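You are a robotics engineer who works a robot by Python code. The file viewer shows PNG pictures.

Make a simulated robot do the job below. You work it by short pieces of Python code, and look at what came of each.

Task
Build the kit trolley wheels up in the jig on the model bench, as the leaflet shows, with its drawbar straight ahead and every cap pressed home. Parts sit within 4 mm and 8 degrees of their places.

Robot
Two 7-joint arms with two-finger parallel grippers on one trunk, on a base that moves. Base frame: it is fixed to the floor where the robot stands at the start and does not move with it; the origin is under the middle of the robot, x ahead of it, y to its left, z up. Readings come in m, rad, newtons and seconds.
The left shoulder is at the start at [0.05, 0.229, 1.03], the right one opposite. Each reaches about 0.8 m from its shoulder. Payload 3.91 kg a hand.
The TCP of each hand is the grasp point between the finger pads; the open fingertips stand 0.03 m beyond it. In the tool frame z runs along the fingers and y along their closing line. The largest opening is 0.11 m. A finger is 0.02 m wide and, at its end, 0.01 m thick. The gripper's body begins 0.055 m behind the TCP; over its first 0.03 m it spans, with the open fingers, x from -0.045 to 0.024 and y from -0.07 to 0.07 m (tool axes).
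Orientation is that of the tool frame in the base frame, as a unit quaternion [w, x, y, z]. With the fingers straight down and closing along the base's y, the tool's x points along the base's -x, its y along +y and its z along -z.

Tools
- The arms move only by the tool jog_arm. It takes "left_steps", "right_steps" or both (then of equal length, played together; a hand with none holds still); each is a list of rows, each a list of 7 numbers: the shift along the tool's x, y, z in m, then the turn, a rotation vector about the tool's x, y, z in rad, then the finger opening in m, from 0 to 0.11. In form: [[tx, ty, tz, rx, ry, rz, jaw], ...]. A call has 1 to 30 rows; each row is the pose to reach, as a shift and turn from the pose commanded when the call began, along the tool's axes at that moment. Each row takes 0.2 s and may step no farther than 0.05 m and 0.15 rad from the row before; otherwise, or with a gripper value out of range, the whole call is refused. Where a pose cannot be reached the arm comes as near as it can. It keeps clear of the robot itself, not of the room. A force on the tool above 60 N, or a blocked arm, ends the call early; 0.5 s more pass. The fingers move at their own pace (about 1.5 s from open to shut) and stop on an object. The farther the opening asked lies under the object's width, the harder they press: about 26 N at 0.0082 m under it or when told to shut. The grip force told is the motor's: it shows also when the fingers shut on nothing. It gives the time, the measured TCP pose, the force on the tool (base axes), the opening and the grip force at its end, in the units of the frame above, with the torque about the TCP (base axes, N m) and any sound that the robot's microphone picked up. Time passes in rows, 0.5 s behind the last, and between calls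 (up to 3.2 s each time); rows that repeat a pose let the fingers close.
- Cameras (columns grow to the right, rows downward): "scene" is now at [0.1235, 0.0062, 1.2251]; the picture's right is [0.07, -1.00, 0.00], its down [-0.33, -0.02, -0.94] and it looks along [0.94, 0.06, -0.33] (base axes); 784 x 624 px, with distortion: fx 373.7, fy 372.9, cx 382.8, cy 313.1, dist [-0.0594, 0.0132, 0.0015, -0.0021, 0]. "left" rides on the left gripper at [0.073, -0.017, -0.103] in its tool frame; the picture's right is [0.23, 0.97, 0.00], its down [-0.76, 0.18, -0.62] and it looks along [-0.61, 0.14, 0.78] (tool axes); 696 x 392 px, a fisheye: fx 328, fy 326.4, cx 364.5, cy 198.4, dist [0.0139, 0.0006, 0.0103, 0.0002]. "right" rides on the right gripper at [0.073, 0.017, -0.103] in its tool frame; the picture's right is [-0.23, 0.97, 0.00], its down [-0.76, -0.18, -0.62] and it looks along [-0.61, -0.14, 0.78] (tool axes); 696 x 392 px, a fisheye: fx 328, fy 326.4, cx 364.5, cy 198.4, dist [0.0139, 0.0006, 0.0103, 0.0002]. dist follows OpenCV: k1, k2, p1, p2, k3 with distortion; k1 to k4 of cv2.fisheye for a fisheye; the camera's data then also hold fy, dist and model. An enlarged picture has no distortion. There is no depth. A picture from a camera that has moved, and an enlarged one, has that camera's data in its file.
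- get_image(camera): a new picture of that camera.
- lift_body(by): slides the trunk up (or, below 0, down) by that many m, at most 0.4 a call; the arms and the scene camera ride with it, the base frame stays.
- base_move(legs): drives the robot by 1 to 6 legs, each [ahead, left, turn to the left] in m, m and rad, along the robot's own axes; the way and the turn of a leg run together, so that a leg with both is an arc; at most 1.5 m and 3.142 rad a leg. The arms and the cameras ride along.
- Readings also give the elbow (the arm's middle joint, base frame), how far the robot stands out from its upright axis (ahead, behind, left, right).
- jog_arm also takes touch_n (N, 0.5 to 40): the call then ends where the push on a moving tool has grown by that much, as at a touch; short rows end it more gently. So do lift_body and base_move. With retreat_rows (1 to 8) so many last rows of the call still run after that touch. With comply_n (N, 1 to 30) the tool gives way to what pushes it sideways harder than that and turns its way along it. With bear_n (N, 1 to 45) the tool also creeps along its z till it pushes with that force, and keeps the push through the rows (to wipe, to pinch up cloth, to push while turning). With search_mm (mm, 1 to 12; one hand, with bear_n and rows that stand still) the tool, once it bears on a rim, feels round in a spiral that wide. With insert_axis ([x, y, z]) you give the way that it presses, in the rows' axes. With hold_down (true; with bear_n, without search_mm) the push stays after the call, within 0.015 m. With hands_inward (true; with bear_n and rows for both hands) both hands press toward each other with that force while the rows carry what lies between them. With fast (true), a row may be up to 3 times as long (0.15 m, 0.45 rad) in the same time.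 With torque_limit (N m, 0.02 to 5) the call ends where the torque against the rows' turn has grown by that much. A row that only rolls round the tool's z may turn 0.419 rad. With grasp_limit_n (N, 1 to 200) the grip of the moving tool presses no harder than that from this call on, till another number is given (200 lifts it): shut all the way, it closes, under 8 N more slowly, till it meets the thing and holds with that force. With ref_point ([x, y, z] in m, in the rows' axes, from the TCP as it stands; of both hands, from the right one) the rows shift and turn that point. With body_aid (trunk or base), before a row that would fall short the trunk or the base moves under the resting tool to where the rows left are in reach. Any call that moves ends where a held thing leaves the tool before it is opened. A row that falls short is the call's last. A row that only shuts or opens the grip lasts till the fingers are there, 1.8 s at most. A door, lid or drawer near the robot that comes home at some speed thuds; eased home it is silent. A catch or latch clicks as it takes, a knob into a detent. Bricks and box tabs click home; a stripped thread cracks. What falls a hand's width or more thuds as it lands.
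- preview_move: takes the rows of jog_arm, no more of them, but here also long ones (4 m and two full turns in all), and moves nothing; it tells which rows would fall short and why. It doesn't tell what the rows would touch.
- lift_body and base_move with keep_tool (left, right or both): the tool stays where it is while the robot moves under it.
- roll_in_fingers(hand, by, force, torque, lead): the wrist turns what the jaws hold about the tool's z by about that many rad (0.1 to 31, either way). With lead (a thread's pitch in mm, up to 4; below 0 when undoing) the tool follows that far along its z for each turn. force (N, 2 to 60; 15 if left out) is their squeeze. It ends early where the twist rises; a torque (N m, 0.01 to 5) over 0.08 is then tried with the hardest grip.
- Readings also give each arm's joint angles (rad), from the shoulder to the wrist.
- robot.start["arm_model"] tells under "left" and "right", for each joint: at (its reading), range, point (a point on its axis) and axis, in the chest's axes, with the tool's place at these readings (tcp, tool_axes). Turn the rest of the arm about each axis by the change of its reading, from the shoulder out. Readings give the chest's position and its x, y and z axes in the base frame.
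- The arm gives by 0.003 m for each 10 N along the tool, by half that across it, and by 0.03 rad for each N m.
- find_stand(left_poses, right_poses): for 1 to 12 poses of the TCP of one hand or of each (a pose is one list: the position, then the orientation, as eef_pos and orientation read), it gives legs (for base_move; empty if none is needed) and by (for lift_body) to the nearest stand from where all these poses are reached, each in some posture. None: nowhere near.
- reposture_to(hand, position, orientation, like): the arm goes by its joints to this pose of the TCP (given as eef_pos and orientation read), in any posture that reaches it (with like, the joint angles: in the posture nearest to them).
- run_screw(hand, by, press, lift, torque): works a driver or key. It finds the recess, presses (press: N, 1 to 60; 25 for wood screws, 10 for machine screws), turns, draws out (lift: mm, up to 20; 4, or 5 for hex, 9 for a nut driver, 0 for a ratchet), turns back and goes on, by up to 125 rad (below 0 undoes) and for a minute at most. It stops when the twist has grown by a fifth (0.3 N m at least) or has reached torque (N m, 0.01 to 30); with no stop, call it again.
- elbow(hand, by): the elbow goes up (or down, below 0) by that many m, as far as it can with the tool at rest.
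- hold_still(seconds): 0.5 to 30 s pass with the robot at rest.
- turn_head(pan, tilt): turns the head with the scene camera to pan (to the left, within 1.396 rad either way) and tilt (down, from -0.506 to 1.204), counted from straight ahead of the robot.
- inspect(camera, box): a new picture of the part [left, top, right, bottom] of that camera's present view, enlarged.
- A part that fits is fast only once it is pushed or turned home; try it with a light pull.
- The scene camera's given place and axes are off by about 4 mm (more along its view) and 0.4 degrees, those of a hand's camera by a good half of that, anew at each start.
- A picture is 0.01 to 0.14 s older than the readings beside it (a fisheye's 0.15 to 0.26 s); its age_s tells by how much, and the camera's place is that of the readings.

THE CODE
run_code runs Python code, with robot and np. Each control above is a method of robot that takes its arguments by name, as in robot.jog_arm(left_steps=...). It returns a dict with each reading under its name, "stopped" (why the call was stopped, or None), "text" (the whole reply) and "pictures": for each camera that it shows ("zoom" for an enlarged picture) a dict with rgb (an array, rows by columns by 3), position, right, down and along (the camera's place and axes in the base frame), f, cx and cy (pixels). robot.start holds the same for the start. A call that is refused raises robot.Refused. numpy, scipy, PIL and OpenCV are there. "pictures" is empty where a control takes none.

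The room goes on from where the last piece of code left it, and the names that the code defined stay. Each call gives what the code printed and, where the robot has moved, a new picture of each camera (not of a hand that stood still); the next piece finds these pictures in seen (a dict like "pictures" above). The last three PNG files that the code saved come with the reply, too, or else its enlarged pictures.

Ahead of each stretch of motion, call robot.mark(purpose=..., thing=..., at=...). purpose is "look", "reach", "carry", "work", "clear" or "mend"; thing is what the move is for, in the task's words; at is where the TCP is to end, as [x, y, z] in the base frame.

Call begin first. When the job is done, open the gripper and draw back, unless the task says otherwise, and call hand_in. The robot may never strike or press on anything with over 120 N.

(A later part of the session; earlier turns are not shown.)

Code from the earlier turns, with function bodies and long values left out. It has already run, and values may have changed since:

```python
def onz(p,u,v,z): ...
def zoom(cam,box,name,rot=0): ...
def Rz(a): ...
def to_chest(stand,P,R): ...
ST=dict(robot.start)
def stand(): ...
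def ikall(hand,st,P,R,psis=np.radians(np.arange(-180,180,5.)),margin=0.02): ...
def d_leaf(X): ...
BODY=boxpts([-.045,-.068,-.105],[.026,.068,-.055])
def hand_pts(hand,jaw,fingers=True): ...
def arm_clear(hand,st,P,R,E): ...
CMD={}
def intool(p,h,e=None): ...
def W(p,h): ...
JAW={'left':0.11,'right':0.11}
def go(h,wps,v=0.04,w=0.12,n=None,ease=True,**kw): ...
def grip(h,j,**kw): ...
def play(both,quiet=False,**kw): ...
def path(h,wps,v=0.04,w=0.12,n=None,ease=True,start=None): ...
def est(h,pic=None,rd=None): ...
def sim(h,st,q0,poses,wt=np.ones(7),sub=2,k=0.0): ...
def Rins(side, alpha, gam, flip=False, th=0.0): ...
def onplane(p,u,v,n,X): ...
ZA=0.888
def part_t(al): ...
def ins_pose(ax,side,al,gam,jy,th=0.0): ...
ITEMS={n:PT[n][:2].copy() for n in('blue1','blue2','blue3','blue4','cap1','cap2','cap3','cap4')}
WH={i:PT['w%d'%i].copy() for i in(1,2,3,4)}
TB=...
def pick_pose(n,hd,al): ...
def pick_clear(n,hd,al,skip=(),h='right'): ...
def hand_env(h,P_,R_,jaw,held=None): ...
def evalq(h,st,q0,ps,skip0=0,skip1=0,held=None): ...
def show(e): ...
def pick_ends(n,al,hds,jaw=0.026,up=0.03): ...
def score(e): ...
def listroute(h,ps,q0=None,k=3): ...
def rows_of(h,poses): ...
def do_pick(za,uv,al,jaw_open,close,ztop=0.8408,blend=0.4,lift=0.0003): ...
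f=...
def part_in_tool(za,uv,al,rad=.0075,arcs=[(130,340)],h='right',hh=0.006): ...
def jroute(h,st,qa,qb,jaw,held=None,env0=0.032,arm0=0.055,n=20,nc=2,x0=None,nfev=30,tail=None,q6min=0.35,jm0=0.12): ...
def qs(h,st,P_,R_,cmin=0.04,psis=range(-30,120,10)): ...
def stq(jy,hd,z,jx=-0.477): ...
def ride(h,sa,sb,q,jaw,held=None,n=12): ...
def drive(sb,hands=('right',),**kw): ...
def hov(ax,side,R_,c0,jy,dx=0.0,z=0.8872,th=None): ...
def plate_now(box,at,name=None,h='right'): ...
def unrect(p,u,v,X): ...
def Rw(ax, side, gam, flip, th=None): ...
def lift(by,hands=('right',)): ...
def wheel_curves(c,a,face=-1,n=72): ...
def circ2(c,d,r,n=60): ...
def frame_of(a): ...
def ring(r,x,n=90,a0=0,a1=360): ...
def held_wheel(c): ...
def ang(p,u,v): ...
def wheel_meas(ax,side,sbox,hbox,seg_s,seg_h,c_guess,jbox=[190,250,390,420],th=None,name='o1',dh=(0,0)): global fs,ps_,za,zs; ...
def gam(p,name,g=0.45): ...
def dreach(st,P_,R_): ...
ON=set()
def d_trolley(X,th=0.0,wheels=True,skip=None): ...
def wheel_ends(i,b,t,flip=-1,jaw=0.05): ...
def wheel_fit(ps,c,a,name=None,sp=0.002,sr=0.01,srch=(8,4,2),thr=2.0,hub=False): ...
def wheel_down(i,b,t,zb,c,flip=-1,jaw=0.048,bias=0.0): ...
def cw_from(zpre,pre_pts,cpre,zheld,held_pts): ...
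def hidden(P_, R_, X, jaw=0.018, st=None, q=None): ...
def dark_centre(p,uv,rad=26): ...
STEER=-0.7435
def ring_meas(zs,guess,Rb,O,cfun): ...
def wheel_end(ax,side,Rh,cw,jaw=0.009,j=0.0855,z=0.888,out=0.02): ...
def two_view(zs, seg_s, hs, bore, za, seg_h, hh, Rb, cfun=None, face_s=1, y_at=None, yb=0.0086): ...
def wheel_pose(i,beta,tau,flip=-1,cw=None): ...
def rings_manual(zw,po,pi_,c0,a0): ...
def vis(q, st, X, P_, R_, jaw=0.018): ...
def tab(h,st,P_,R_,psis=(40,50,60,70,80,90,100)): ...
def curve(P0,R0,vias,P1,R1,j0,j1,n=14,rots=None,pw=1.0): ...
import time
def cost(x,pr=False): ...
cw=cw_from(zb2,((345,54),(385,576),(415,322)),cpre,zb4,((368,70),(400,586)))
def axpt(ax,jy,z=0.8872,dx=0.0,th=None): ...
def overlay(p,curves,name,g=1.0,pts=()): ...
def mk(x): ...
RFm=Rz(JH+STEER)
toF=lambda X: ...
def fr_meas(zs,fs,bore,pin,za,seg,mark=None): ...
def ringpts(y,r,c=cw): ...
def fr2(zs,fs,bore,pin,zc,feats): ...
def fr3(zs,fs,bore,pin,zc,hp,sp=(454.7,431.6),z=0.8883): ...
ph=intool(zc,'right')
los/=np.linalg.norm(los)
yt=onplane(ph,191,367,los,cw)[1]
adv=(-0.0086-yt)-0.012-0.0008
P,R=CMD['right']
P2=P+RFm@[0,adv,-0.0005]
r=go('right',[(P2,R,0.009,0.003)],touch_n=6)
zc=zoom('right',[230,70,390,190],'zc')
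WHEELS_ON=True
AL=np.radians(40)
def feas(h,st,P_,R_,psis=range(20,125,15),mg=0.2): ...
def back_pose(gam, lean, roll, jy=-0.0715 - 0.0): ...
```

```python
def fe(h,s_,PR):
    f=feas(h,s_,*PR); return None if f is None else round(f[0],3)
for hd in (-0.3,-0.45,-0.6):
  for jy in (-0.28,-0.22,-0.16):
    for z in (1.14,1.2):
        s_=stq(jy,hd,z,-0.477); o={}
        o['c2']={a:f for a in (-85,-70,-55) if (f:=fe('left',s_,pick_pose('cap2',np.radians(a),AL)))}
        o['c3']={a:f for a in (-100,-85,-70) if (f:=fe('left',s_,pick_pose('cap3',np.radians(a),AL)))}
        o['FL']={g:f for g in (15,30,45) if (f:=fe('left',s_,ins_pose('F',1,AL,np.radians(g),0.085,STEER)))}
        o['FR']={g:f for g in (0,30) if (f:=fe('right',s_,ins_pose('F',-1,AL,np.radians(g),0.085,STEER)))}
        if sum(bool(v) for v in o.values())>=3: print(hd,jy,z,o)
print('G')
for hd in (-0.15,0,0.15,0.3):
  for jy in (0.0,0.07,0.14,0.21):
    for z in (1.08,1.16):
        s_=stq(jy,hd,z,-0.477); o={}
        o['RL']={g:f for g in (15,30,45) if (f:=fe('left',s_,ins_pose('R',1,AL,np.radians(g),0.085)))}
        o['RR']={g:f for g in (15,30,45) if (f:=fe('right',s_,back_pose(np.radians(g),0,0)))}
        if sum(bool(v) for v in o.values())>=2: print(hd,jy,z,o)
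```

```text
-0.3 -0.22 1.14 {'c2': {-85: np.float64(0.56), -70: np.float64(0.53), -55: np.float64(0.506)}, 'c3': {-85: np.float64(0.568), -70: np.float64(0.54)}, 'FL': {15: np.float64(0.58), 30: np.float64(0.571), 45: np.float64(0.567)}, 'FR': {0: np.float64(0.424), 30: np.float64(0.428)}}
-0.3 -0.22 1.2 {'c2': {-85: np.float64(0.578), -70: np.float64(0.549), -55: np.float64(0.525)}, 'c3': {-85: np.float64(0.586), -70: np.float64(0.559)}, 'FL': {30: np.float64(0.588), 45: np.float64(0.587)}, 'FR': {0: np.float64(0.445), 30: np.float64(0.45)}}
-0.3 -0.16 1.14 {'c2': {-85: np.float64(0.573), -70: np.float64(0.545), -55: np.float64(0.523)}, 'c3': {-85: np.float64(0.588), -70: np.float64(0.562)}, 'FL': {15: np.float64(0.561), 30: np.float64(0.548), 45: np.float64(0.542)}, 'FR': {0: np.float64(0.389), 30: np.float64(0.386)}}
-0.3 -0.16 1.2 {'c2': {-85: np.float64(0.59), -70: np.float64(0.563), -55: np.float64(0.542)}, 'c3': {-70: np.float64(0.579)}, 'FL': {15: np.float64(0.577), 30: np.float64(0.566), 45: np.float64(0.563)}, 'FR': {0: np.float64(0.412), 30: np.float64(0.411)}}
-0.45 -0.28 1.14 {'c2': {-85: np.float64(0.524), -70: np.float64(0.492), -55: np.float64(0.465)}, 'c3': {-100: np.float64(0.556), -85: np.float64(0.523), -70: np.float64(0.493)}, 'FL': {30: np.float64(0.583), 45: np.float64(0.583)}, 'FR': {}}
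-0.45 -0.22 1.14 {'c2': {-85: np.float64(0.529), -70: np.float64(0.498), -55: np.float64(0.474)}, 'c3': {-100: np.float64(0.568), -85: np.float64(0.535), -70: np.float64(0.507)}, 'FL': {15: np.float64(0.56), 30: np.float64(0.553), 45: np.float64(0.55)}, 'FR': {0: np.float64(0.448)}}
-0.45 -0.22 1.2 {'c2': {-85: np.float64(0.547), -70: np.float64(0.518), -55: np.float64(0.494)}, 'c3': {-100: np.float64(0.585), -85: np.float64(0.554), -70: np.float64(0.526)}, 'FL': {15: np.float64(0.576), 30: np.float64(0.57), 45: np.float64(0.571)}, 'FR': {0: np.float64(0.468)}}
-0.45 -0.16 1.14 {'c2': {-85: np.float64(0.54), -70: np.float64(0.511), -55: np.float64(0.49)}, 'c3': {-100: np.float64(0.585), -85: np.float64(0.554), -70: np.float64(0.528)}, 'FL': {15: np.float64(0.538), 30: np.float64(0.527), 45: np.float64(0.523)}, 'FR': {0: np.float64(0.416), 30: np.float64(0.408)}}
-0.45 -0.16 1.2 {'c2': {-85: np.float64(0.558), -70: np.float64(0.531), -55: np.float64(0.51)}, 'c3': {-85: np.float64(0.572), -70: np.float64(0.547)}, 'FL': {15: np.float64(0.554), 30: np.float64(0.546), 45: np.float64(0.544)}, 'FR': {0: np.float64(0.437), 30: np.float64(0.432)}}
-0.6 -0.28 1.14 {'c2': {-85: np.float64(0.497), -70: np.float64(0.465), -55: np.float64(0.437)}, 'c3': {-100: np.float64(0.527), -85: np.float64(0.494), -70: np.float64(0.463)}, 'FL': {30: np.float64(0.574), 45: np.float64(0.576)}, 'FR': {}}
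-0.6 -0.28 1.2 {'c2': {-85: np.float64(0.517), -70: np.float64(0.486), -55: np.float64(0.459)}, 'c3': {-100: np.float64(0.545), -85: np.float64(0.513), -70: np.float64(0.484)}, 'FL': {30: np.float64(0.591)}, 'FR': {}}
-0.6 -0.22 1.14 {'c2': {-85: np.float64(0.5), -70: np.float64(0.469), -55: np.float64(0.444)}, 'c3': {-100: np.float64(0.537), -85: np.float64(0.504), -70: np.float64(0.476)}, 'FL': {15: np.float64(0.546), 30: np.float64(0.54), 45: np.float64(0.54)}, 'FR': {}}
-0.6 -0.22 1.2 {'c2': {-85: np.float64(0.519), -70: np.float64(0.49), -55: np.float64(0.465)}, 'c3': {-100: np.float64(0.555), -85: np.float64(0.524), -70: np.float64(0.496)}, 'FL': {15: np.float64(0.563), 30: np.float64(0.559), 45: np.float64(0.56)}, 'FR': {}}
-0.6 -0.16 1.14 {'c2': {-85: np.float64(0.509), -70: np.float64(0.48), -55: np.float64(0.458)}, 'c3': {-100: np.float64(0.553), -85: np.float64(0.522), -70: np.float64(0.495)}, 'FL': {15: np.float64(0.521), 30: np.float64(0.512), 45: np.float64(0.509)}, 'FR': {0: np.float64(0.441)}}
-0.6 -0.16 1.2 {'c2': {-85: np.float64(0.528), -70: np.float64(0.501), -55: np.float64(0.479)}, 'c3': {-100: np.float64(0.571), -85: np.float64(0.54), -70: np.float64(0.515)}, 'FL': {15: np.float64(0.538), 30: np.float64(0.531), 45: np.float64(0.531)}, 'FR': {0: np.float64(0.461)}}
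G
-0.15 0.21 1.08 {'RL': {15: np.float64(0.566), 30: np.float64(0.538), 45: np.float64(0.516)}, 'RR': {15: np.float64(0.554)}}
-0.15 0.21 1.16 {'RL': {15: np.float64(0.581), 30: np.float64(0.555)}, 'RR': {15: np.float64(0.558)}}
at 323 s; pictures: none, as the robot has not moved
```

```python
def fe2(h,s_,PR,psis=range(0,150,10),mg=0.2):
    P_,R_=PR; Q,E,PS,d=ikall(h,s_,np.array(P_),R_,psis=np.radians(list(psis)),margin=mg)
    if d>0.592 or not len(Q): return None
    cl=np.array([arm_clear(h,s_,np.array(P_),R_,e) for e in E]); m=(cl>0.04)&(Q[:,5]>0.35)
    if not m.any(): return None
    ps_=np.degrees(PS[m]); return '%.2f[%d..%d]c%d'%(d,ps_.min(),ps_.max(),1000*cl[m].max())
for g,l_,ro in [(g,l_,ro) for g in (15,30,45) for l_ in (-10,10) for ro in (0,90,180,270)]:
    PR=back_pose(np.radians(g),np.radians(l_),np.radians(ro)); X,r_=hand_pts('right',0.0); X=X@PR[1].T+PR[0]; nf=len(BODY)+5
    print(g,l_,ro,'body-trolley %.3f leaf %.3f'%((d_trolley(X[:nf],0.0,True)-r_[:nf]).min(),(d_leaf(X)-r_).min()),[fe2('right',stq(jy,hd,z,-0.477),PR) for jy,hd,z in ((0.05,0.15,1.15),(0.12,0.15,1.15),(0.12,0.0,1.15),(0.19,0.0,1.15),(0.12,0.3,1.15))])
for g in (15,30,45,60): print('RL',g,[fe2('left',stq(jy,hd,z,-0.477),ins_pose('R',1,AL,np.radians(g),0.085)) for jy,hd,z in ((0.05,0.15,1.15),(0.12,0.15,1.15),(0.12,0.0,1.15),(0.19,0.0,1.15),(0.12,0.3,1.15))])
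```

```text
15 -10 0 body-trolley 0.029 leaf 0.093 [None, None, '0.52[50..50]c53', '0.52[59..140]c54', None]
15 -10 90 body-trolley 0.029 leaf 0.121 [None, None, '0.52[50..50]c53', '0.52[59..140]c54', None]
15 -10 180 body-trolley 0.030 leaf 0.111 [None, None, '0.52[50..50]c53', '0.52[59..140]c54', None]
15 -10 270 body-trolley 0.029 leaf 0.106 [None, None, '0.52[50..50]c53', '0.52[59..140]c54', None]
15 10 0 body-trolley 0.040 leaf 0.075 [None, None, None, None, None]
15 10 90 body-trolley 0.040 leaf 0.081 [None, None, None, None, None]
15 10 180 body-trolley 0.040 leaf 0.080 [None, None, None, None, None]
15 10 270 body-trolley 0.040 leaf 0.081 [None, None, None, None, None]
30 -10 0 body-trolley 0.029 leaf 0.067 [None, None, None, '0.47[59..59]c48', None]
30 -10 90 body-trolley 0.007 leaf 0.101 [None, None, None, '0.47[59..59]c48', None]
30 -10 180 body-trolley 0.030 leaf 0.104 [None, None, None, '0.47[59..59]c48', None]
30 -10 270 body-trolley 0.029 leaf 0.092 [None, None, None, '0.47[59..59]c48', None]
30 10 0 body-trolley 0.030 leaf 0.046 [None, None, None, None, None]
30 10 90 body-trolley 0.019 leaf 0.046 [None, None, None, None, None]
30 10 180 body-trolley 0.031 leaf 0.046 [None, None, None, None, None]
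30 10 270 body-trolley 0.040 leaf 0.046 [None, None, None, None, None]
45 -10 0 body-trolley 0.004 leaf 0.050 [None, None, None, None, '0.38[40..40]c51']
45 -10 90 body-trolley -0.028 leaf 0.088 [None, None, None, '0.44[59..70]c48', '0.38[40..40]c51']
45 -10 180 body-trolley 0.004 leaf 0.101 [None, None, None, '0.44[59..70]c48', '0.38[40..40]c51']
45 -10 270 body-trolley 0.027 leaf 0.084 [None, None, None, '0.44[59..70]c48', '0.38[40..40]c51']
45 10 0 body-trolley 0.004 leaf 0.025 [None, None, None, None, None]
45 10 90 body-trolley -0.002 leaf 0.030 [None, None, None, None, None]
45 10 180 body-trolley 0.014 leaf 0.030 [None, None, None, None, None]
45 10 270 body-trolley 0.027 leaf 0.030 [None, None, None, None, None]
RL 15 [None, None, '0.59[50..140]c298', None, None]
RL 30 ['0.59[50..140]c330', None, '0.56[50..140]c330', '0.58[50..140]c330', None]
RL 45 ['0.57[50..140]c358', '0.58[50..140]c358', '0.54[100..140]c358', '0.56[100..140]c358', None]
RL 60 ['0.56[50..140]c379', '0.57[50..140]c379', '0.53[50..140]c379', '0.55[130..140]c379', None]
at 323 s; pictures: none, as the robot has not moved
```

```python
st=stand()
for z in (1.286,1.24):
  s_=(*st[:3],z); print('z',z)
  for n,hds in (('cap4',(-15,0,15,30)),('cap1',(-25,30,45,60,75,90,105,120))):
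    for hd in hds: print(n,hd,np.round(1000*np.array(pick_clear(n,np.radians(hd),AL))),qs('right',s_,*pick_pose(n,np.radians(hd),AL)))
  for g in (-20,-10,0,10,20):
    PR=ins_pose('R',-1,AL,np.radians(g),0.085); print('RR',g,'env %.3f'%hand_env('right',*ins_pose('R',-1,AL,np.radians(g),0.11),0.017),qs('right',s_,*PR))
sF=stq(-0.16,-0.45,1.18)
for g in (-15,0,15,30,45): print('FR@F',g,'env %.3f'%hand_env('right',*ins_pose('F',-1,AL,np.radians(g),0.11,STEER),0.017),qs('right',sF,*ins_pose('F',-1,AL,np.radians(g),0.085,STEER),psis=range(0,170,10)))
print(TB)
```

```text
z 1.286
cap4 -15 [ 2. 22. 47.] d=0.480 [-10..10] [ 0.9  1.7 -2.3  1.5 -0.2 -0.5 -0.2] c40
cap4 0 [ 7. 22. 46.] d=0.490 [-10..0] [ 0.8  1.7 -2.3  1.4  2.4  0.5 -2.9] c41 [-10..0] [ 0.8  1.7 -2.3  1.4 -0.7 -0.5  0.3] c41
cap4 15 [ 5. 22. 53.] d=0.508 [-10..-10] [ 0.7  1.6 -2.4  1.3  2.   0.6 -2.6] c45 [-10..-10] [ 0.7  1.6 -2.4  1.3 -1.2 -0.6  0.5] c45
cap4 30 [ 2. 22. 64.] d=0.533 [-20..-20] [ 0.1  1.6 -1.9  1.2  1.7  0.8 -2.4] c51 [-20..-20] [ 0.1  1.6 -1.9  1.2 -1.4 -0.8  0.7] c51
cap1 -25 [17. 44. 20.] d=0.457
cap1 30 [14. 32. 12.] d=0.435
cap1 45 [19. 33. 36.] d=0.450
cap1 60 [22. 39. 58.] d=0.473 [50..50] [-0.9  1.4  0.   1.5  0.7  0.  -2.4] c40 [40..50] [-0.9  1.4  0.   1.5 -2.4 -0.   0.8] c40
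cap1 75 [23. 40. 80.] d=0.500 [40..50] [-0.8  1.4 -0.1  1.4 -0.1  0.3 -1.8] c52
cap1 90 [20. 39. 97.] d=0.529 [30..60] [-0.3  1.4 -0.5  1.2 -0.2  0.6 -1.9] c60 [30..60] [-0.5  1.3 -0.2  1.2  2.7 -0.6  1.4] c45
cap1 105 [16. 34. 97.] d=0.558 [30..60] [ 0.2  1.4 -1.   1.  -0.3  0.9 -2. ] c63 [60..60] [-0.1  1.3 -0.6  1.   2.7 -0.9  1.2] c48
cap1 120 [12. 32. 97.] d=0.585 [20..60] [ 0.5  1.3 -1.3  0.7 -0.3  1.2 -2.2] c52 [60..60] [ 0.3  1.2 -1.   0.7  2.6 -1.2  1. ] c41
RR -20 env 0.034 d=0.528 [40..70] [ 0.6  1.4 -1.4  1.2  0.1  0.8  1.4] c72 [70..70] [-0.2  1.3 -0.4  1.2  2.7 -0.8 -1.4] c41
RR -10 env 0.034 d=0.506 [40..70] [ 0.5  1.5 -1.3  1.3  0.2  0.6  1.2] c71 [40..70] [ 1.4  1.4 -2.4  1.3 -2.7 -0.6 -2.1] c80
RR 0 env 0.034 d=0.486 [50..60] [ 0.2  1.5 -1.1  1.4  0.3  0.4  0.9] c64
RR 10 env 0.034 d=0.468 [50..60] [-0.1  1.5 -0.8  1.5  0.7  0.3  0.4] c53 [50..50] [-0.1  1.5 -0.8  1.5 -2.4 -0.3 -2.7] c53
RR 20 env 0.034 d=0.453
z 1.24
cap4 -15 [ 2. 22. 47.] d=0.454 [-30..-20] [ 2.3  1.2  2.2  1.6  2.7  0.6 -2.6] c50 [-30..0] [-0.   1.8 -1.5  1.6 -0.3 -0.5  0.1] c44
cap4 0 [ 7. 22. 46.] d=0.465 [-30..-10] [-0.2  1.8 -1.5  1.5  2.4  0.6 -2.7] c44 [-30..-10] [-0.2  1.8 -1.5  1.5 -0.8 -0.6  0.4] c44
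cap4 15 [ 5. 22. 53.] d=0.484 [-30..-10] [ 0.1  1.8 -1.9  1.4  1.9  0.6 -2.6] c45 [-30..-10] [ 0.1  1.8 -1.9  1.4 -1.2 -0.6  0.6] c45
cap4 30 [ 2. 22. 64.] d=0.511 [-30..0] [ 0.9  1.8 -2.4  1.3  1.4  0.6 -2.4] c42 [-30..0] [ 0.9  1.8 -2.4  1.3 -1.7 -0.6  0.7] c42
cap1 -25 [17. 44. 20.] d=0.430
cap1 30 [14. 32. 12.] d=0.407
cap1 45 [19. 33. 36.] d=0.423 [20..30] [2.7 1.4 2.4 1.7 2.5 0.3 2.6] c40 [0..30] [ 2.7  1.4  2.4  1.7 -0.6 -0.3 -0.5] c40
cap1 60 [22. 39. 58.] d=0.447 [0..0] [-1.   2.1 -0.5  1.6  1.8  0.6 -2.9] c62 [0..40] [ 0.6  1.7 -1.6  1.6 -1.7 -0.1  0.2] c48
cap1 75 [23. 40. 80.] d=0.475 [10..50] [ 1.5  1.7 -2.4  1.5 -0.2  0.3 -1.6] c48 [10..30] [ 2.8  1.4  2.4  1.5 -2.4 -0.4  0.8] c69
cap1 90 [20. 39. 97.] d=0.506 [10..40] [ 0.4  1.6 -1.3  1.3  0.1  0.6 -2. ] c70 [10..20] [-0.9  1.8 -0.3  1.3 -2.5 -0.7  0.8] c86
cap1 105 [16. 34. 97.] d=0.536 [40..60] [-0.2  1.5 -0.6  1.1 -0.3  0.9 -2. ] c58 [60..60] [-0.5  1.4 -0.1  1.1  2.6 -0.9  1.3] c40
cap1 120 [12. 32. 97.] d=0.565 [40..50] [ 0.6  1.4 -1.4  0.9 -0.3  1.1 -2.1] c45
RR -20 env 0.034 d=0.506 [50..60] [ 1.3  1.5 -2.2  1.3  0.1  0.7  1.5] c69
RR -10 env 0.034 d=0.484 [10..60] [-0.2  1.6 -0.7  1.4  0.1  0.6  1.3] c67 [10..40] [-0.7  1.7 -0.2  1.4 -2.7 -0.6 -2. ] c78
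RR 0 env 0.034 d=0.462 [10..50] [ 0.4  1.6 -1.3  1.6  0.3  0.4  1.1] c61 [10..40] [-0.5  1.7 -0.5  1.6 -2.5 -0.4 -2.4] c69
RR 10 env 0.034 d=0.443 [0..50] [ 0.6  1.6 -1.5  1.7  0.7  0.2  0.5] c50 [50..50] [ 0.6  1.6 -1.5  1.7 -2.5 -0.2 -2.6] c50
RR 20 env 0.034 d=0.427 [10..40] [-0.3  1.7 -0.7  1.7  1.6  0.3 -0.5] c44 [10..40] [-0.3  1.7 -0.7  1.7 -1.5 -0.3  2.7] c44
FR@F -15 env -0.004 d=0.441
FR@F 0 env 0.009 d=0.429 [70..140] [ 1.6 -0.1 -2.1  1.7 -2.7  0.6 -1.7] c63 [50..160] [ 1.8 -0.3 -2.3  1.7  0.2 -0.5  1.9] c63
FR@F 15 env 0.021 d=0.423 [60..160] [ 1.7 -0.3 -2.2  1.7  0.3 -0.8  1.5] c88
FR@F 30 env 0.034 d=0.423 [70..160] [ 1.5 -0.3 -2.1  1.7  0.3 -1.1  1.3] c106
FR@F 45 env 0.029 d=0.430 [90..160] [ 1.2 -0.2 -2.   1.7  0.  -1.3  0.9] c109
[((1.116, -0.4555), 0.032, 0.005, 0.85), ((1.129, -0.547), 0.032, 0.005, 0.85), ((1.234, -0.2505), 0.037, 0.004, 0.839), ((1.2365, -0.2855), 0.037, 0.004, 0.839), ((1.252, -0.353), 0.026, 0.004, 0.839), ((1.257, -0.388), 0.026, 0.004, 0.839), ((1.34, -0.3785), 0.018, 0.175, 0.845)]
at 323 s; pictures: none, as the robot has not moved
```

```python
for al in (28,34,40):
  a=np.radians(al); print('alpha',al)
  for hd in (-150,-135,-120,-100,-80,-60,-40,-20,0,20,40,60,90,120):
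    PR=pick_pose('cap4',np.radians(hd),a); print(' cap4',hd,np.round(1000*np.array(pick_clear('cap4',np.radians(hd),a))),qs('right',st,*PR,psis=range(-40,120,10)))
  for g in (-25,-10,5):
    print(' RR',g,'env %.3f'%hand_env('right',*ins_pose('R',-1,a,np.radians(g),0.11),0.017),qs('right',st,*ins_pose('R',-1,a,np.radians(g),0.085),psis=range(-40,120,10)))
```

```text
alpha 28
 cap4 -150 [ 2. 60. 88.] d=0.636 none
 cap4 -135 [-1. 54. 97.] d=0.618 none
 cap4 -120 [-4. 41. 97.] d=0.598 [10..60] [ 0.1  1.3 -0.8  0.6 -1.4  1.3  2.3] c49 [10..60] [ 0.1  1.3 -0.8  0.6  1.7 -1.3 -0.8] c49
 cap4 -100 [-1. 38. 97.] d=0.568 [20..60] [-0.5  1.4 -0.3  0.9 -1.6  1.1  2.3] c66 [20..60] [-0.5  1.4 -0.3  0.9  1.5 -1.1 -0.9] c66
 cap4 -80 [ 0. 43. 97.] d=0.540 [50..60] [-1.   1.4  0.2  1.1 -1.8  1.   2.1] c65 [50..60] [-1.   1.4  0.2  1.1  1.3 -1.  -1. ] c65
 cap4 -60 [-1. 43. 97.] d=0.517 [10..30] [ 1.3  1.7 -2.4  1.3 -1.8  0.6  2.1] c80 [10..30] [ 1.3  1.7 -2.4  1.3  1.3 -0.6 -1. ] c80
 cap4 -40 [ 3. 39. 97.] d=0.501 [0..30] [ 1.3  1.8 -2.4  1.3 -2.1  0.5  2. ] c68 [0..30] [ 1.3  1.8 -2.4  1.3  1.1 -0.5 -1.2] c68
 cap4 -20 [ 7. 38. 91.] d=0.497 [-10..20] [ 1.1  1.8 -2.3  1.4 -2.4  0.2  2.1] c65 [-10..20] [ 1.1  1.8 -2.3  1.4  0.7 -0.2 -1. ] c65
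 cap4 0 [11. 38. 88.] d=0.505 [-20..10] [ 0.9  1.7 -2.3  1.3  2.   0.1 -2.6] c66 [-20..10] [ 0.9  1.7 -2.3  1.3 -1.2 -0.1  0.6] c66
 cap4 20 [ 9. 38. 96.] d=0.524 [-20..0] [ 0.8  1.7 -2.4  1.2  1.3  0.4 -2.1] c71 [-20..0] [ 0.8  1.7 -2.4  1.2 -1.9 -0.4  1. ] c71
 cap4 40 [ 5. 38. 73.] d=0.549
 cap4 60 [-1. 41. 53.] d=0.578 [-20..-10] [-0.7  1.5 -1.1  0.8  0.9  0.9 -2.2] c63 [-20..-10] [-0.7  1.5 -1.1  0.8 -2.3 -0.9  1. ] c63
 cap4 90 [ 0. 60. 44.] d=0.620 none
 cap4 120 [-2. 60. 60.] d=0.651 none
 RR -25 env 0.023 d=0.543 [30..50] [ 0.2  1.3 -1.1  1.1  0.3  0.9  1.3] c46 [30..40] [ 0.6  1.4 -1.6  1.1 -2.6 -0.9 -2. ] c57
 RR -10 env 0.018 d=0.520 [30..50] [ 0.1  1.4 -0.9  1.2  0.4  0.7  0.9] c47 [30..50] [ 0.1  1.4 -0.9  1.2 -2.7 -0.7 -2.2] c47
 RR 5 env 0.013 d=0.500 [30..50] [-0.1  1.4 -0.8  1.4  0.7  0.6  0.5] c41 [30..50] [-0.1  1.4 -0.8  1.4 -2.5 -0.6 -2.7] c41
alpha 34
 cap4 -150 [ 3. 52. 71.] d=0.653 none
 cap4 -135 [-1. 52. 91.] d=0.632 none
 cap4 -120 [-5. 35. 97.] d=0.608 none
 cap4 -100 [-1. 30. 97.] d=0.573 [20..60] [-0.2  1.4 -0.6  0.8 -1.7  1.2  2.3] c61 [20..60] [-0.2  1.4 -0.6  0.8  1.4 -1.2 -0.8] c61
 cap4 -80 [ 0. 33. 97.] d=0.539 [30..60] [-0.8  1.4  0.   1.1 -1.9  1.1  2.3] c61 [30..60] [-0.8  1.4  0.   1.1  1.2 -1.1 -0.9] c61
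 cap4 -60 [-2. 34. 97.] d=0.510 [10..20] [-0.2  1.6 -1.1  1.3 -1.9  0.6  2.4] c81 [10..20] [-0.2  1.6 -1.1  1.3  1.2 -0.6 -0.8] c81
 cap4 -40 [ 1. 31. 87.] d=0.491 [0..20] [ 0.8  1.7 -2.1  1.4 -2.4  0.5  2.4] c65 [0..20] [ 0.8  1.7 -2.1  1.4  0.8 -0.5 -0.7] c65
 cap4 -20 [ 5. 30. 70.] d=0.486 [-10..20] [ 1.1  1.8 -2.4  1.4  0.3 -0.4 -0.6] c51
 cap4 0 [ 9. 30. 66.] d=0.496 [-20..0] [ 0.5  1.7 -2.   1.4  2.2  0.4 -2.7] c56 [-20..10] [ 1.   1.8 -2.5  1.4 -0.8 -0.3  0.2] c50
 cap4 20 [ 6. 30. 76.] d=0.518 [-20..-10] [ 0.3  1.6 -2.1  1.2  1.7  0.6 -2.4] c61 [-20..-10] [ 0.3  1.6 -2.1  1.2 -1.5 -0.6  0.8] c61
 cap4 40 [ 3. 31. 59.] d=0.550 [-20..-20] [ 0.3  1.5 -2.2  1.   1.4  0.8 -2.3] c66 [-20..-20] [ 0.3  1.5 -2.2  1.  -1.7 -0.8  0.8] c66
 cap4 60 [-2. 36. 35.] d=0.585 [-30..0] [-0.9  1.4 -0.6  0.7  0.8  1.  -2.2] c45 [-30..0] [-0.9  1.4 -0.6  0.7 -2.4 -1.   0.9] c45
 cap4 90 [ 0. 52. 24.] d=0.635 none
 cap4 120 [-3. 52. 43.] d=0.672 none
 RR -25 env 0.034 d=0.541 [30..60] [ 0.4  1.4 -1.3  1.1  0.2  0.9  1.4] c59 [30..40] [ 0.8  1.4 -1.8  1.1 -2.7 -0.9 -1.9] c70
 RR -10 env 0.034 d=0.512 [40..60] [ 0.2  1.4 -1.1  1.3  0.3  0.6  1.1] c59 [40..40] [ 1.   1.4 -2.   1.3 -2.6 -0.7 -2.2] c70
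 RR 5 env 0.030 d=0.487 [40..50] [-0.1  1.5 -0.8  1.4  0.6  0.4  0.6] c51 [40..50] [-0.1  1.5 -0.8  1.4 -2.5 -0.4 -2.6] c51
alpha 40
 cap4 -150 [ 4. 44. 55.] d=0.671 none
 cap4 -135 [-0. 44. 78.] d=0.647 none
 cap4 -120 [-4. 31. 97.] d=0.619 none
 cap4 -100 [-1. 22. 97.] d=0.579 [20..50] [ 0.1  1.3 -0.9  0.8 -1.8  1.3  2.4] c53 [20..50] [ 0.1  1.3 -0.9  0.8  1.4 -1.3 -0.8] c53
 cap4 -80 [ 0. 24. 97.] d=0.539 [30..50] [-0.6  1.4 -0.2  1.1 -2.   1.1  2.3] c56 [30..50] [-0.6  1.4 -0.2  1.1  1.1 -1.1 -0.8] c56
 cap4 -60 [-2. 24. 97.] d=0.506 [20..20] [-0.9  1.6 -0.4  1.3 -2.1  0.7  2.5] c73 [20..20] [-0.9  1.6 -0.4  1.3  1.1 -0.7 -0.6] c73
 cap4 -40 [-0. 22. 69.] d=0.484 [10..20] [ 0.9  1.7 -2.2  1.4 -2.6  0.6  2.6] c54 [0..20] [ 0.9  1.7 -2.2  1.4  0.6 -0.6 -0.5] c54
 cap4 -20 [ 2. 22. 50.] d=0.478 [-10..10] [ 0.7  1.7 -2.2  1.5 -0.  -0.5 -0.2] c43
 cap4 0 [ 7. 22. 46.] d=0.490 [-10..0] [ 0.7  1.7 -2.3  1.4  2.4  0.5 -2.9] c41 [-10..0] [ 0.7  1.7 -2.3  1.4 -0.7 -0.5  0.3] c41
 cap4 20 [ 3. 22. 57.] d=0.516
 cap4 40 [ 1. 23. 45.] d=0.552 [-20..-20] [-0.5  1.5 -1.4  1.   1.5  0.9 -2.4] c52 [-20..-20] [-0.5  1.5 -1.4  1.  -1.6 -0.9  0.7] c52
 cap4 60 [-3. 33. 18.] d=0.593
 cap4 90 [ 0. 44.  5.] d=0.650 none
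 cap4 120 [-2. 44. 27.] d=0.692 none
 RR -25 env 0.034 d=0.540 [40..60] [ 0.6  1.4 -1.4  1.1  0.1  0.9  1.5] c71
 RR -10 env 0.034 d=0.506 [40..70] [ 0.5  1.5 -1.3  1.3  0.2  0.6  1.2] c71 [40..70] [ 1.4  1.4 -2.4  1.3 -2.7 -0.6 -2.1] c80
 RR 5 env 0.034 d=0.476 [50..60] [ 0.   1.5 -0.9  1.5  0.5  0.3  0.7] c59 [50..50] [ 0.   1.5 -0.9  1.5 -2.7 -0.3 -2.4] c59
at 323 s; pictures: none, as the robot has not moved
```

```python
AL4=np.radians(34)
P,R=CMD['right']; q0=np.array(ST['right_joint angles']); st=stand()
JAW['right']=0.027
pre=[(P-0.03*R[:,2],R,0.027),(P+[0.01,0,0.06],R,0.027)]
p0=path('right',pre,v=0.042,w=0.14,ease=False); qa=sim('right',st,q0,p0)[-1,:7]; print(qa)
def jp2(h,q0,pre,end,jaw,qb,vias,held=None,st=None,start=None,nfev=25,n=24,x0=None,v=0.042,w=0.14,**kw):
    st=st or stand(); start=start or CMD[h]; wps,after,lab=end
    p0=path(h,pre,v=v,w=w,ease=False,start=start); qa=sim(h,st,q0,p0)[-1,:7]; nc=len(vias)
    base=[qa+(qb-qa)*(i+1)/(nc+1) for i in range(nc+1)]
    if x0 is None: x0=np.concatenate([np.array(a)-b for a,b in zip(list(vias)+[qb],base)])
    Qc,F,x,c=jroute(h,st,qa,qb,jaw,held,x0=x0,nc=nc,n=n,nfev=nfev,**kw); j0=pre[-1][2]
    mid=[(f[0],f[1],j0+(jaw-j0)*min(1,1.5*(i+1)/len(F))) for i,f in enumerate(F[1:-1])]
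    ps=path(h,list(pre)+mid+list(wps),v=v,w=w,start=start); n1=len(path(h,wps[1:],v=v,w=w,start=wps[0][:2])) if len(wps)>1 else 0
    e=evalq(h,st,q0,ps+after,len(p0)+1,n1+len(after),held); e['n']=len(ps); s=score(e); print('  ',lab,'score %.1f'%s,show(e))
    return (s,x,e,ps,lab)
def ikn(h,st,P_,R_,psi,near):
    Q,E,PS,d=ikall(h,st,np.array(P_),R_,psis=np.radians(np.atleast_1d(psi)))
    return Q[np.abs(Q-near).sum(1).argmin()] if len(Q) else None
end=pick_ends('cap4',AL4,[0],jaw=0.026)[0]
for psi in (-10,0,10,20,30):
    Q,E,PS,d=ikall('right',st,end[0][0][0],end[0][0][1],psis=np.radians([psi])); print(psi,np.round(Q,2),[round(arm_clear('right',st,*pick_pose('cap4',0,AL4),e_),3) for e_ in ikall('right',st,*pick_pose('cap4',0,AL4),psis=np.radians([psi]))[1][:1]])
t0=time.time()
qb=ikn('right',st,*end[0][0][:2],5,np.array([1,1.8,-2.4,1.4,-0.8,-0.3,0.2]))
c4=jp2('right',q0,pre,end,0.026,qb,[[1.25,1.55,-1.5,1.6,-1.5,1.2,2.0],[1.15,1.75,-1.9,1.2,-1.2,0.5,1.1]]); print(time.time()-t0)
```

```text
[ 1.1407  1.2167 -1.3771  1.9863 -1.784   1.4229  2.6899]
-10 [[ 2.89  1.3   1.67  1.53 -0.98 -0.45  0.65]
 [ 2.89  1.3   1.67  1.53  2.16  0.45 -2.49]
 [-0.25  1.85 -1.47  1.53 -0.98 -0.45  0.65]
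 [-0.25  1.85 -1.47  1.53  2.16  0.45 -2.49]] [0.06]
0 [[ 0.19  1.85 -1.76  1.53 -0.94 -0.35  0.47]
 [ 0.19  1.85 -1.76  1.53  2.2   0.35 -2.67]] [0.056]
10 [[ 0.57  1.89 -2.    1.53 -0.81 -0.25  0.21]
 [ 0.57  1.89 -2.    1.53  2.33  0.25 -2.93]] [0.05]
20 [[ 0.87  1.95 -2.16  1.53 -0.49 -0.18 -0.25]
 [ 0.87  1.95 -2.16  1.53  2.65  0.18  2.89]] []
30 [[ 1.11  2.02 -2.25  1.53  0.13 -0.15 -1.  ]] []
jroute cost 1.89 env 0.032 arm 0.071 len 0.65 qend [ 0.52  1.88 -1.98  1.52 -0.88 -0.26  0.29]
   ('cap4', 0) score 32.6 n=22 arm=0.05 armend=0.056 env=0.031 err=0.0 jm=0.281 jmend=0.542 dq=0.272 psi=-0.211 q=[ 0.448  1.689 -2.024  1.38  -0.892 -0.364  0.422] q4=1.262 q6=0.193
28.823002576828003
at 323 s; pictures: none, as the robot has not moved
```

```python
ps=c4[3]; listroute('right',ps,k=2)
def clr_psi(h,st,P_,R_,psis=(-20,0,20,40,60,80)):
    out=[]
    for p in psis:
        Q,E,PS,d=ikall(h,st,np.array(P_),R_,psis=np.radians([p]),margin=-10)
        out.append(int(1000*arm_clear(h,st,np.array(P_),R_,E[0])) if len(E) else None)
    return out
for i in range(6,len(ps),2): print(i,clr_psi('right',st,*ps[i][:2]))
print('final',clr_psi('right',st,*pick_pose('cap4',0,AL4)))
o=robot.preview_move(right_steps=rows_of('right',ps)); print(o['text'])
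```

```text
0 [ 0.93  -0.067  0.963] z [-0.01  0.01 -1.  ] q [ 1.07  1.18 -1.42  1.96 -1.86  1.34  2.72] psi 88 arm 0.050 env 0.012
2 [ 0.959 -0.091  0.989] z [-0.13 -0.03 -0.99] q [ 1.1   1.28 -1.38  1.9  -1.65  1.38  2.49] psi 87 arm 0.072 env 0.033
4 [ 1.009 -0.132  0.966] z [-0.34  0.05 -0.94] q [ 1.    1.4  -1.38  1.68 -1.34  1.24  1.97] psi 79 arm 0.080 env 0.052
6 [ 1.078 -0.16   0.949] z [-0.32  0.27 -0.91] q [ 0.91  1.49 -1.39  1.48 -1.08  1.04  1.46] psi 70 arm 0.103 env 0.034
8 [ 1.146 -0.199  0.932] z [-0.13  0.4  -0.91] q [ 0.82  1.54 -1.43  1.34 -0.92  0.82  1.07] psi 62 arm 0.111 env 0.050
10 [ 1.199 -0.254  0.918] z [ 0.09  0.4  -0.91] q [ 0.76  1.59 -1.49  1.27 -0.82  0.6   0.77] psi 53 arm 0.114 env 0.044
12 [ 1.231 -0.322  0.907] z [ 0.28  0.31 -0.91] q [ 0.7   1.65 -1.58  1.26 -0.79  0.37  0.56] psi 44 arm 0.113 env 0.037
14 [ 1.238 -0.4    0.902] z [ 0.43  0.19 -0.88] q [ 0.64  1.72 -1.71  1.31 -0.8   0.14  0.42] psi 32 arm 0.108 env 0.034
16 [ 1.216 -0.477  0.905] z [ 0.52  0.08 -0.85] q [ 0.54  1.8  -1.81  1.41 -0.86 -0.08  0.37] psi 19 arm 0.095 env 0.041
18 [ 1.176 -0.541  0.914] z [ 0.56  0.   -0.83] q [ 0.44  1.87 -1.93  1.52 -0.87 -0.29  0.32] psi 6 arm 0.071 env 0.046
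20 [ 1.176 -0.541  0.894] z [ 0.56  0.   -0.83] q [ 0.45  1.81 -1.97  1.48 -0.88 -0.32  0.35] psi 4 arm 0.065 env 0.027
21 [ 1.176 -0.541  0.89 ] z [ 0.56  0.   -0.83] q [ 0.45  1.79 -1.98  1.46 -0.88 -0.32  0.35] psi 4 arm 0.064 env 0.023
6 [123, 126, 126, 123, 114, 86]
8 [131, 139, 139, 132, 113, 75]
10 [135, 141, 139, 128, 103, 63]
12 [131, 135, 131, 117, 90, 49]
14 [122, 123, 116, 100, 72, 32]
16 [105, 103, 94, 77, 50, 13]
18 [77, 73, 64, 49, 26, -4]
20 [72, 67, 56, 39, 13, -18]
final [62, 56, 43, 22, -6, -39]
every row is in reach
at 323 s; pictures: scene
```

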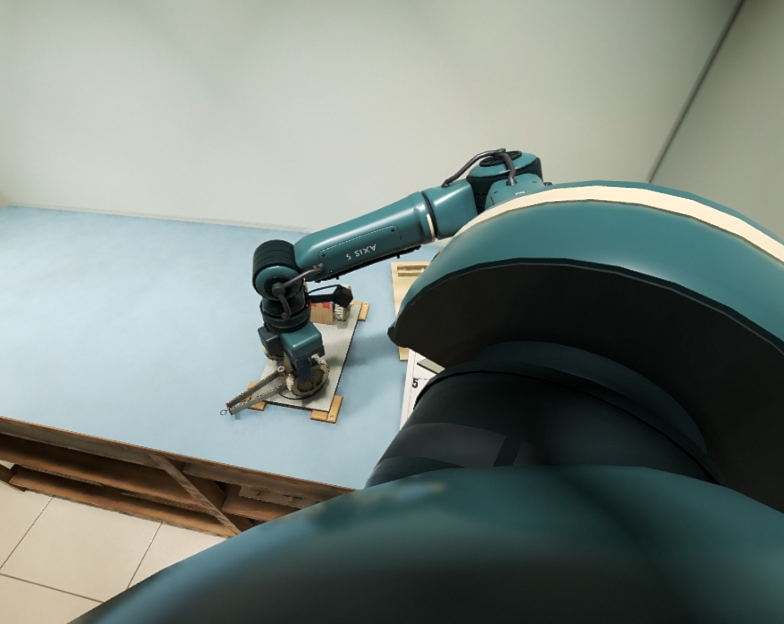

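```python
JAW['right']=0.009
P,R=CMD['right']
robot.mark(purpose='clear',thing='front right wheel',at=[float(v) for v in ps[1][0]])
r=play({'right':[(P,R,0.027)]+ps[:2]})
robot.mark(purpose='reach',thing='red cap',at=[float(v) for v in ps[-1][0]])
r=play({'right':ps[2:]})
za=zoom('right',[290,50,430,190],'za'); zj=zoom('scene',[190,255,390,435],'zj')
```

```text
right P=[ 0.9415 -0.0672  1.0013] w=0.0270 g=0.1 F=[1.0, -1.1, -0.6] T=[-0.02, 0.02, -0.02] q=[ 1.13  1.22 -1.36  1.98 -1.78  1.42  2.68] psi=90 armclr=0.075 zc=1.286 cmd=[ 0.9389 -0.0668  1.0011] dP=[ 2.6 -0.4  0.2] dR=[-0.     0.001 -0.002]
right P=[ 1.1774 -0.5415  0.891 ] w=0.0270 g=0.1 F=[-0.5, 0.5, 0.0] T=[0.01, -0.01, -0.02] q=[ 0.51  1.79 -2.01  1.45 -0.86 -0.3   0.32] psi=5 armclr=0.065 zc=1.286 cmd=[ 1.1759 -0.5407  0.8901] dP=[ 1.5 -0.8  0.9] dR=[-0.004 -0.003  0.001]
at 329 s; pictures: scene, right, za.png, zj.png
```

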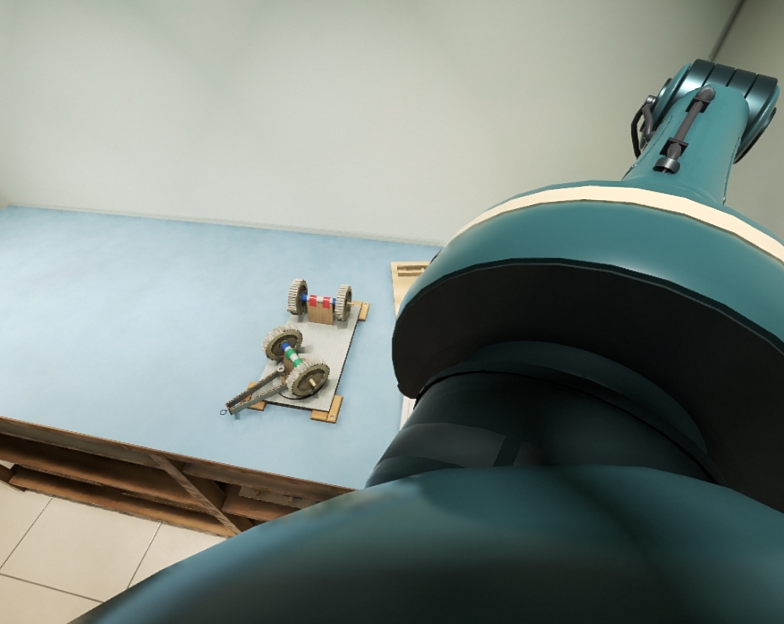

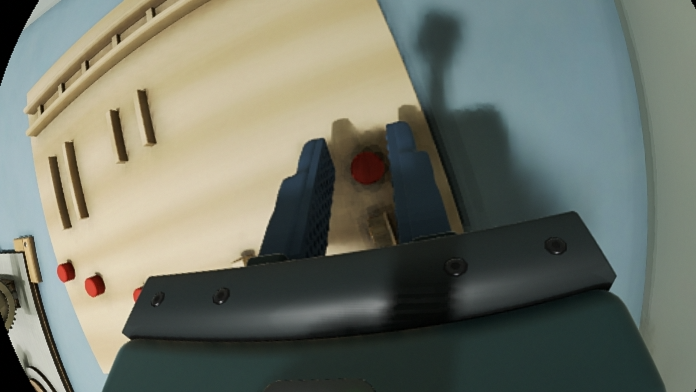

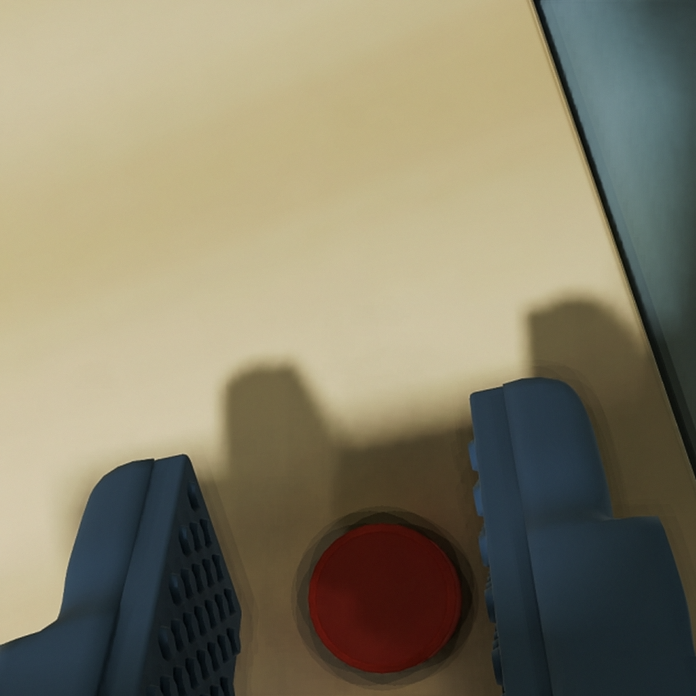

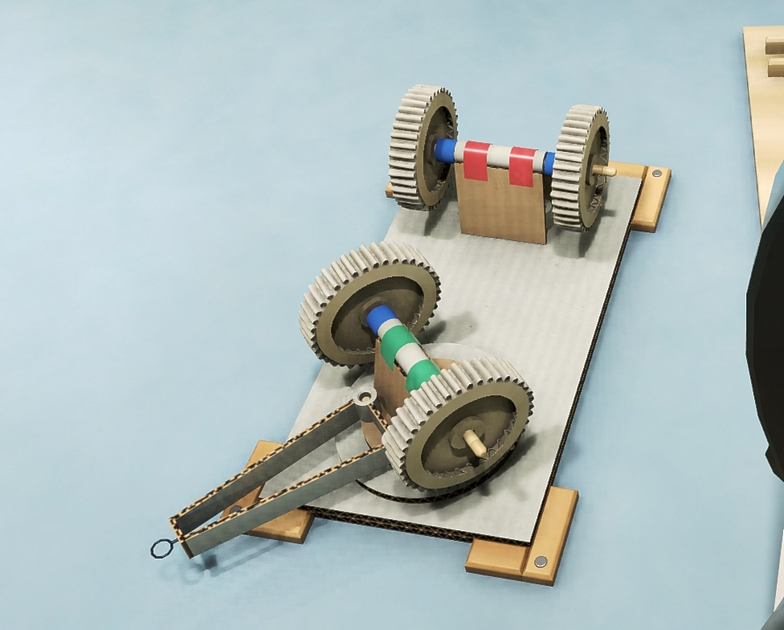

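```python
def red_blob(p,uv,thr=None):
    im=p['rgb'].astype(float); sc=(im[...,0]-im[...,1])/(im[...,0]+im[...,1]+8)
    from scipy.ndimage import label,binary_fill_holes,gaussian_filter
    sc=gaussian_filter(sc,0.8); t=thr or 0.5*(sc[int(uv[1]),int(uv[0])]+0.08)
    L,n=label(sc>t); m=binary_fill_holes(L==L[int(uv[1]),int(uv[0])]); ys,xs=np.nonzero(m)
    return xs.mean(),ys.mean(),np.sqrt(m.sum()/np.pi),m
u,v,rr,m=red_blob(za,(385,598)); pw=W(za,'right'); c=onz(pw,u,v,0.8406); print(u,v,rr,c,ITEMS['cap4'])
import cv2
cs=cv2.findContours(m.astype(np.uint8),cv2.RETR_EXTERNAL,cv2.CHAIN_APPROX_NONE)[0][0][:,0]; X=np.array([onz(pw,*p,0.8406) for p in cs[::6]]); print('radius',np.linalg.norm(X-c,axis=1).mean(),np.linalg.norm(X-c,axis=1).std(),pw['position'])
full=W(seen['right'],'right')
for uv in ((66,270),(95,284),(378,214),(385,212)): print(uv,onz(full,*uv,0.8406), onz(full,*uv,0.85))
```

```text
384.4522787318362 597.7824196389256 76.04639381448084 [ 1.1852 -0.5407  0.8406] [ 1.1844 -0.5407]
radius 0.009039762581244566 0.00016341763054477737 [ 1.1803 -0.5607  1.017 ]
(66, 270) [ 1.1526 -0.2456  0.8406] [ 1.1541 -0.2624  0.85  ]
(95, 284) [ 1.1376 -0.2915  0.8406] [ 1.1398 -0.3058  0.85  ]
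(378, 214) [ 1.1597 -0.5417  0.8406] [ 1.1608 -0.5427  0.85  ]
(385, 212) [ 1.1601 -0.5457  0.8406] [ 1.1612 -0.5465  0.85  ]
at 329 s; pictures: none, as the robot has not moved
```

```python
robot.mark(purpose='reach',thing='red cap',at=[float(v) for v in pick_pose('cap4',0,AL4)[0]])
r=do_pick(za,(u,v),AL4,0.026,0.009,ztop=0.8406)
za=zoom('right',[310,100,410,200],'za')
```

```text
part [ 1.1852 -0.5407  0.8406] move [ 0.0002  0.0006 -0.0299]
right P=[ 1.1761 -0.5412  0.8613] w=0.0270 g=0.1 F=[0.3, 0.4, -0.4] T=[0.03, 0.04, -0.03] q=[ 0.51  1.69 -2.07  1.37 -0.88 -0.35  0.4 ] psi=1 armclr=0.055 zc=1.286 cmd=[ 1.1761 -0.5401  0.8602] dP=[ 0.  -1.1  1.1] dR=[-0.003 -0.003  0.003]
at 331 s; pictures: scene, right, za.png
```

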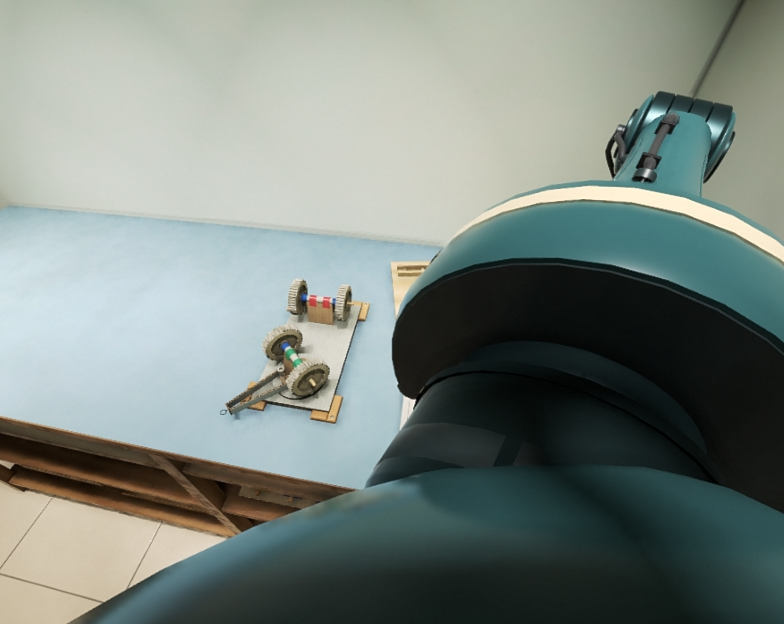

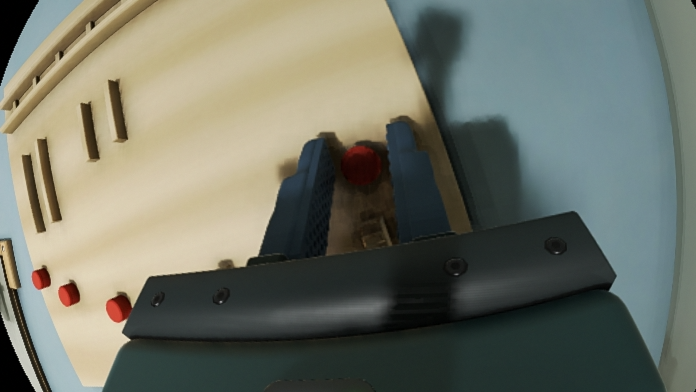

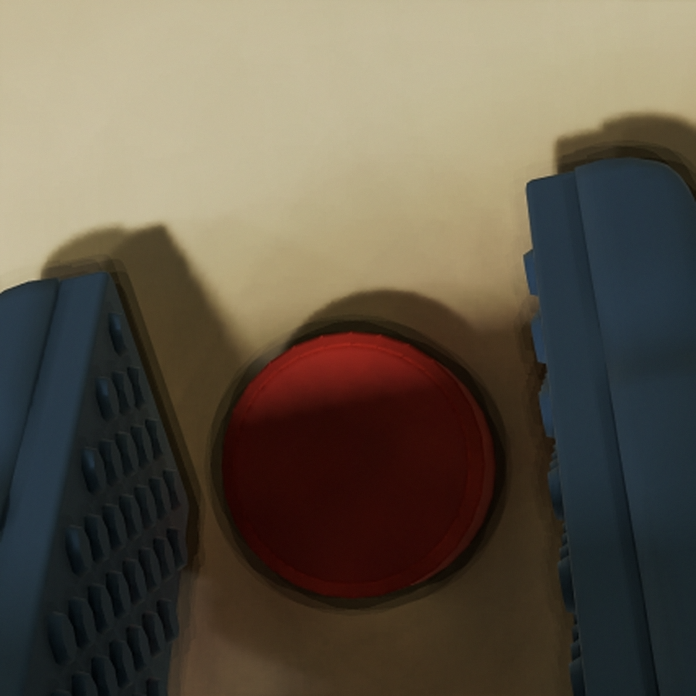

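```python
c_open=part_in_tool(za,(352,467),AL4,rad=0.0089,arcs=[(100,300)])
Pe,Re=est('right',za); print('tip corner z',(Pe+Re@[-0.01,0,0.03])[2])
if abs(c_open[1])<0.002 and abs((c_open-part_t(AL4))@np.array([np.cos(AL4),0,np.sin(AL4)]))<0.002:
    r=grip('right',0.009)
za=zoom('right',[310,110,410,210],'za')
```

```text
face [-0.0043 -0.      0.0216] err 0.33 centre [-0.0076 -0.      0.0266] nominal [-0.0072  0.      0.0259]
tip corner z 0.8303242848769724
right P=[ 1.1761 -0.5413  0.8613] w=0.0170 g=18.8 F=[0.0, 0.5, 0.0] T=[0.04, 0.0, 0.0] q=[ 0.51  1.69 -2.07  1.37 -0.88 -0.35  0.4 ] psi=1 armclr=0.055 zc=1.286 cmd=[ 1.1761 -0.5401  0.8602] dP=[ 0.  -1.2  1.1] dR=[-0.003 -0.003  0.003]
at 332 s; pictures: scene, right, za.png
```

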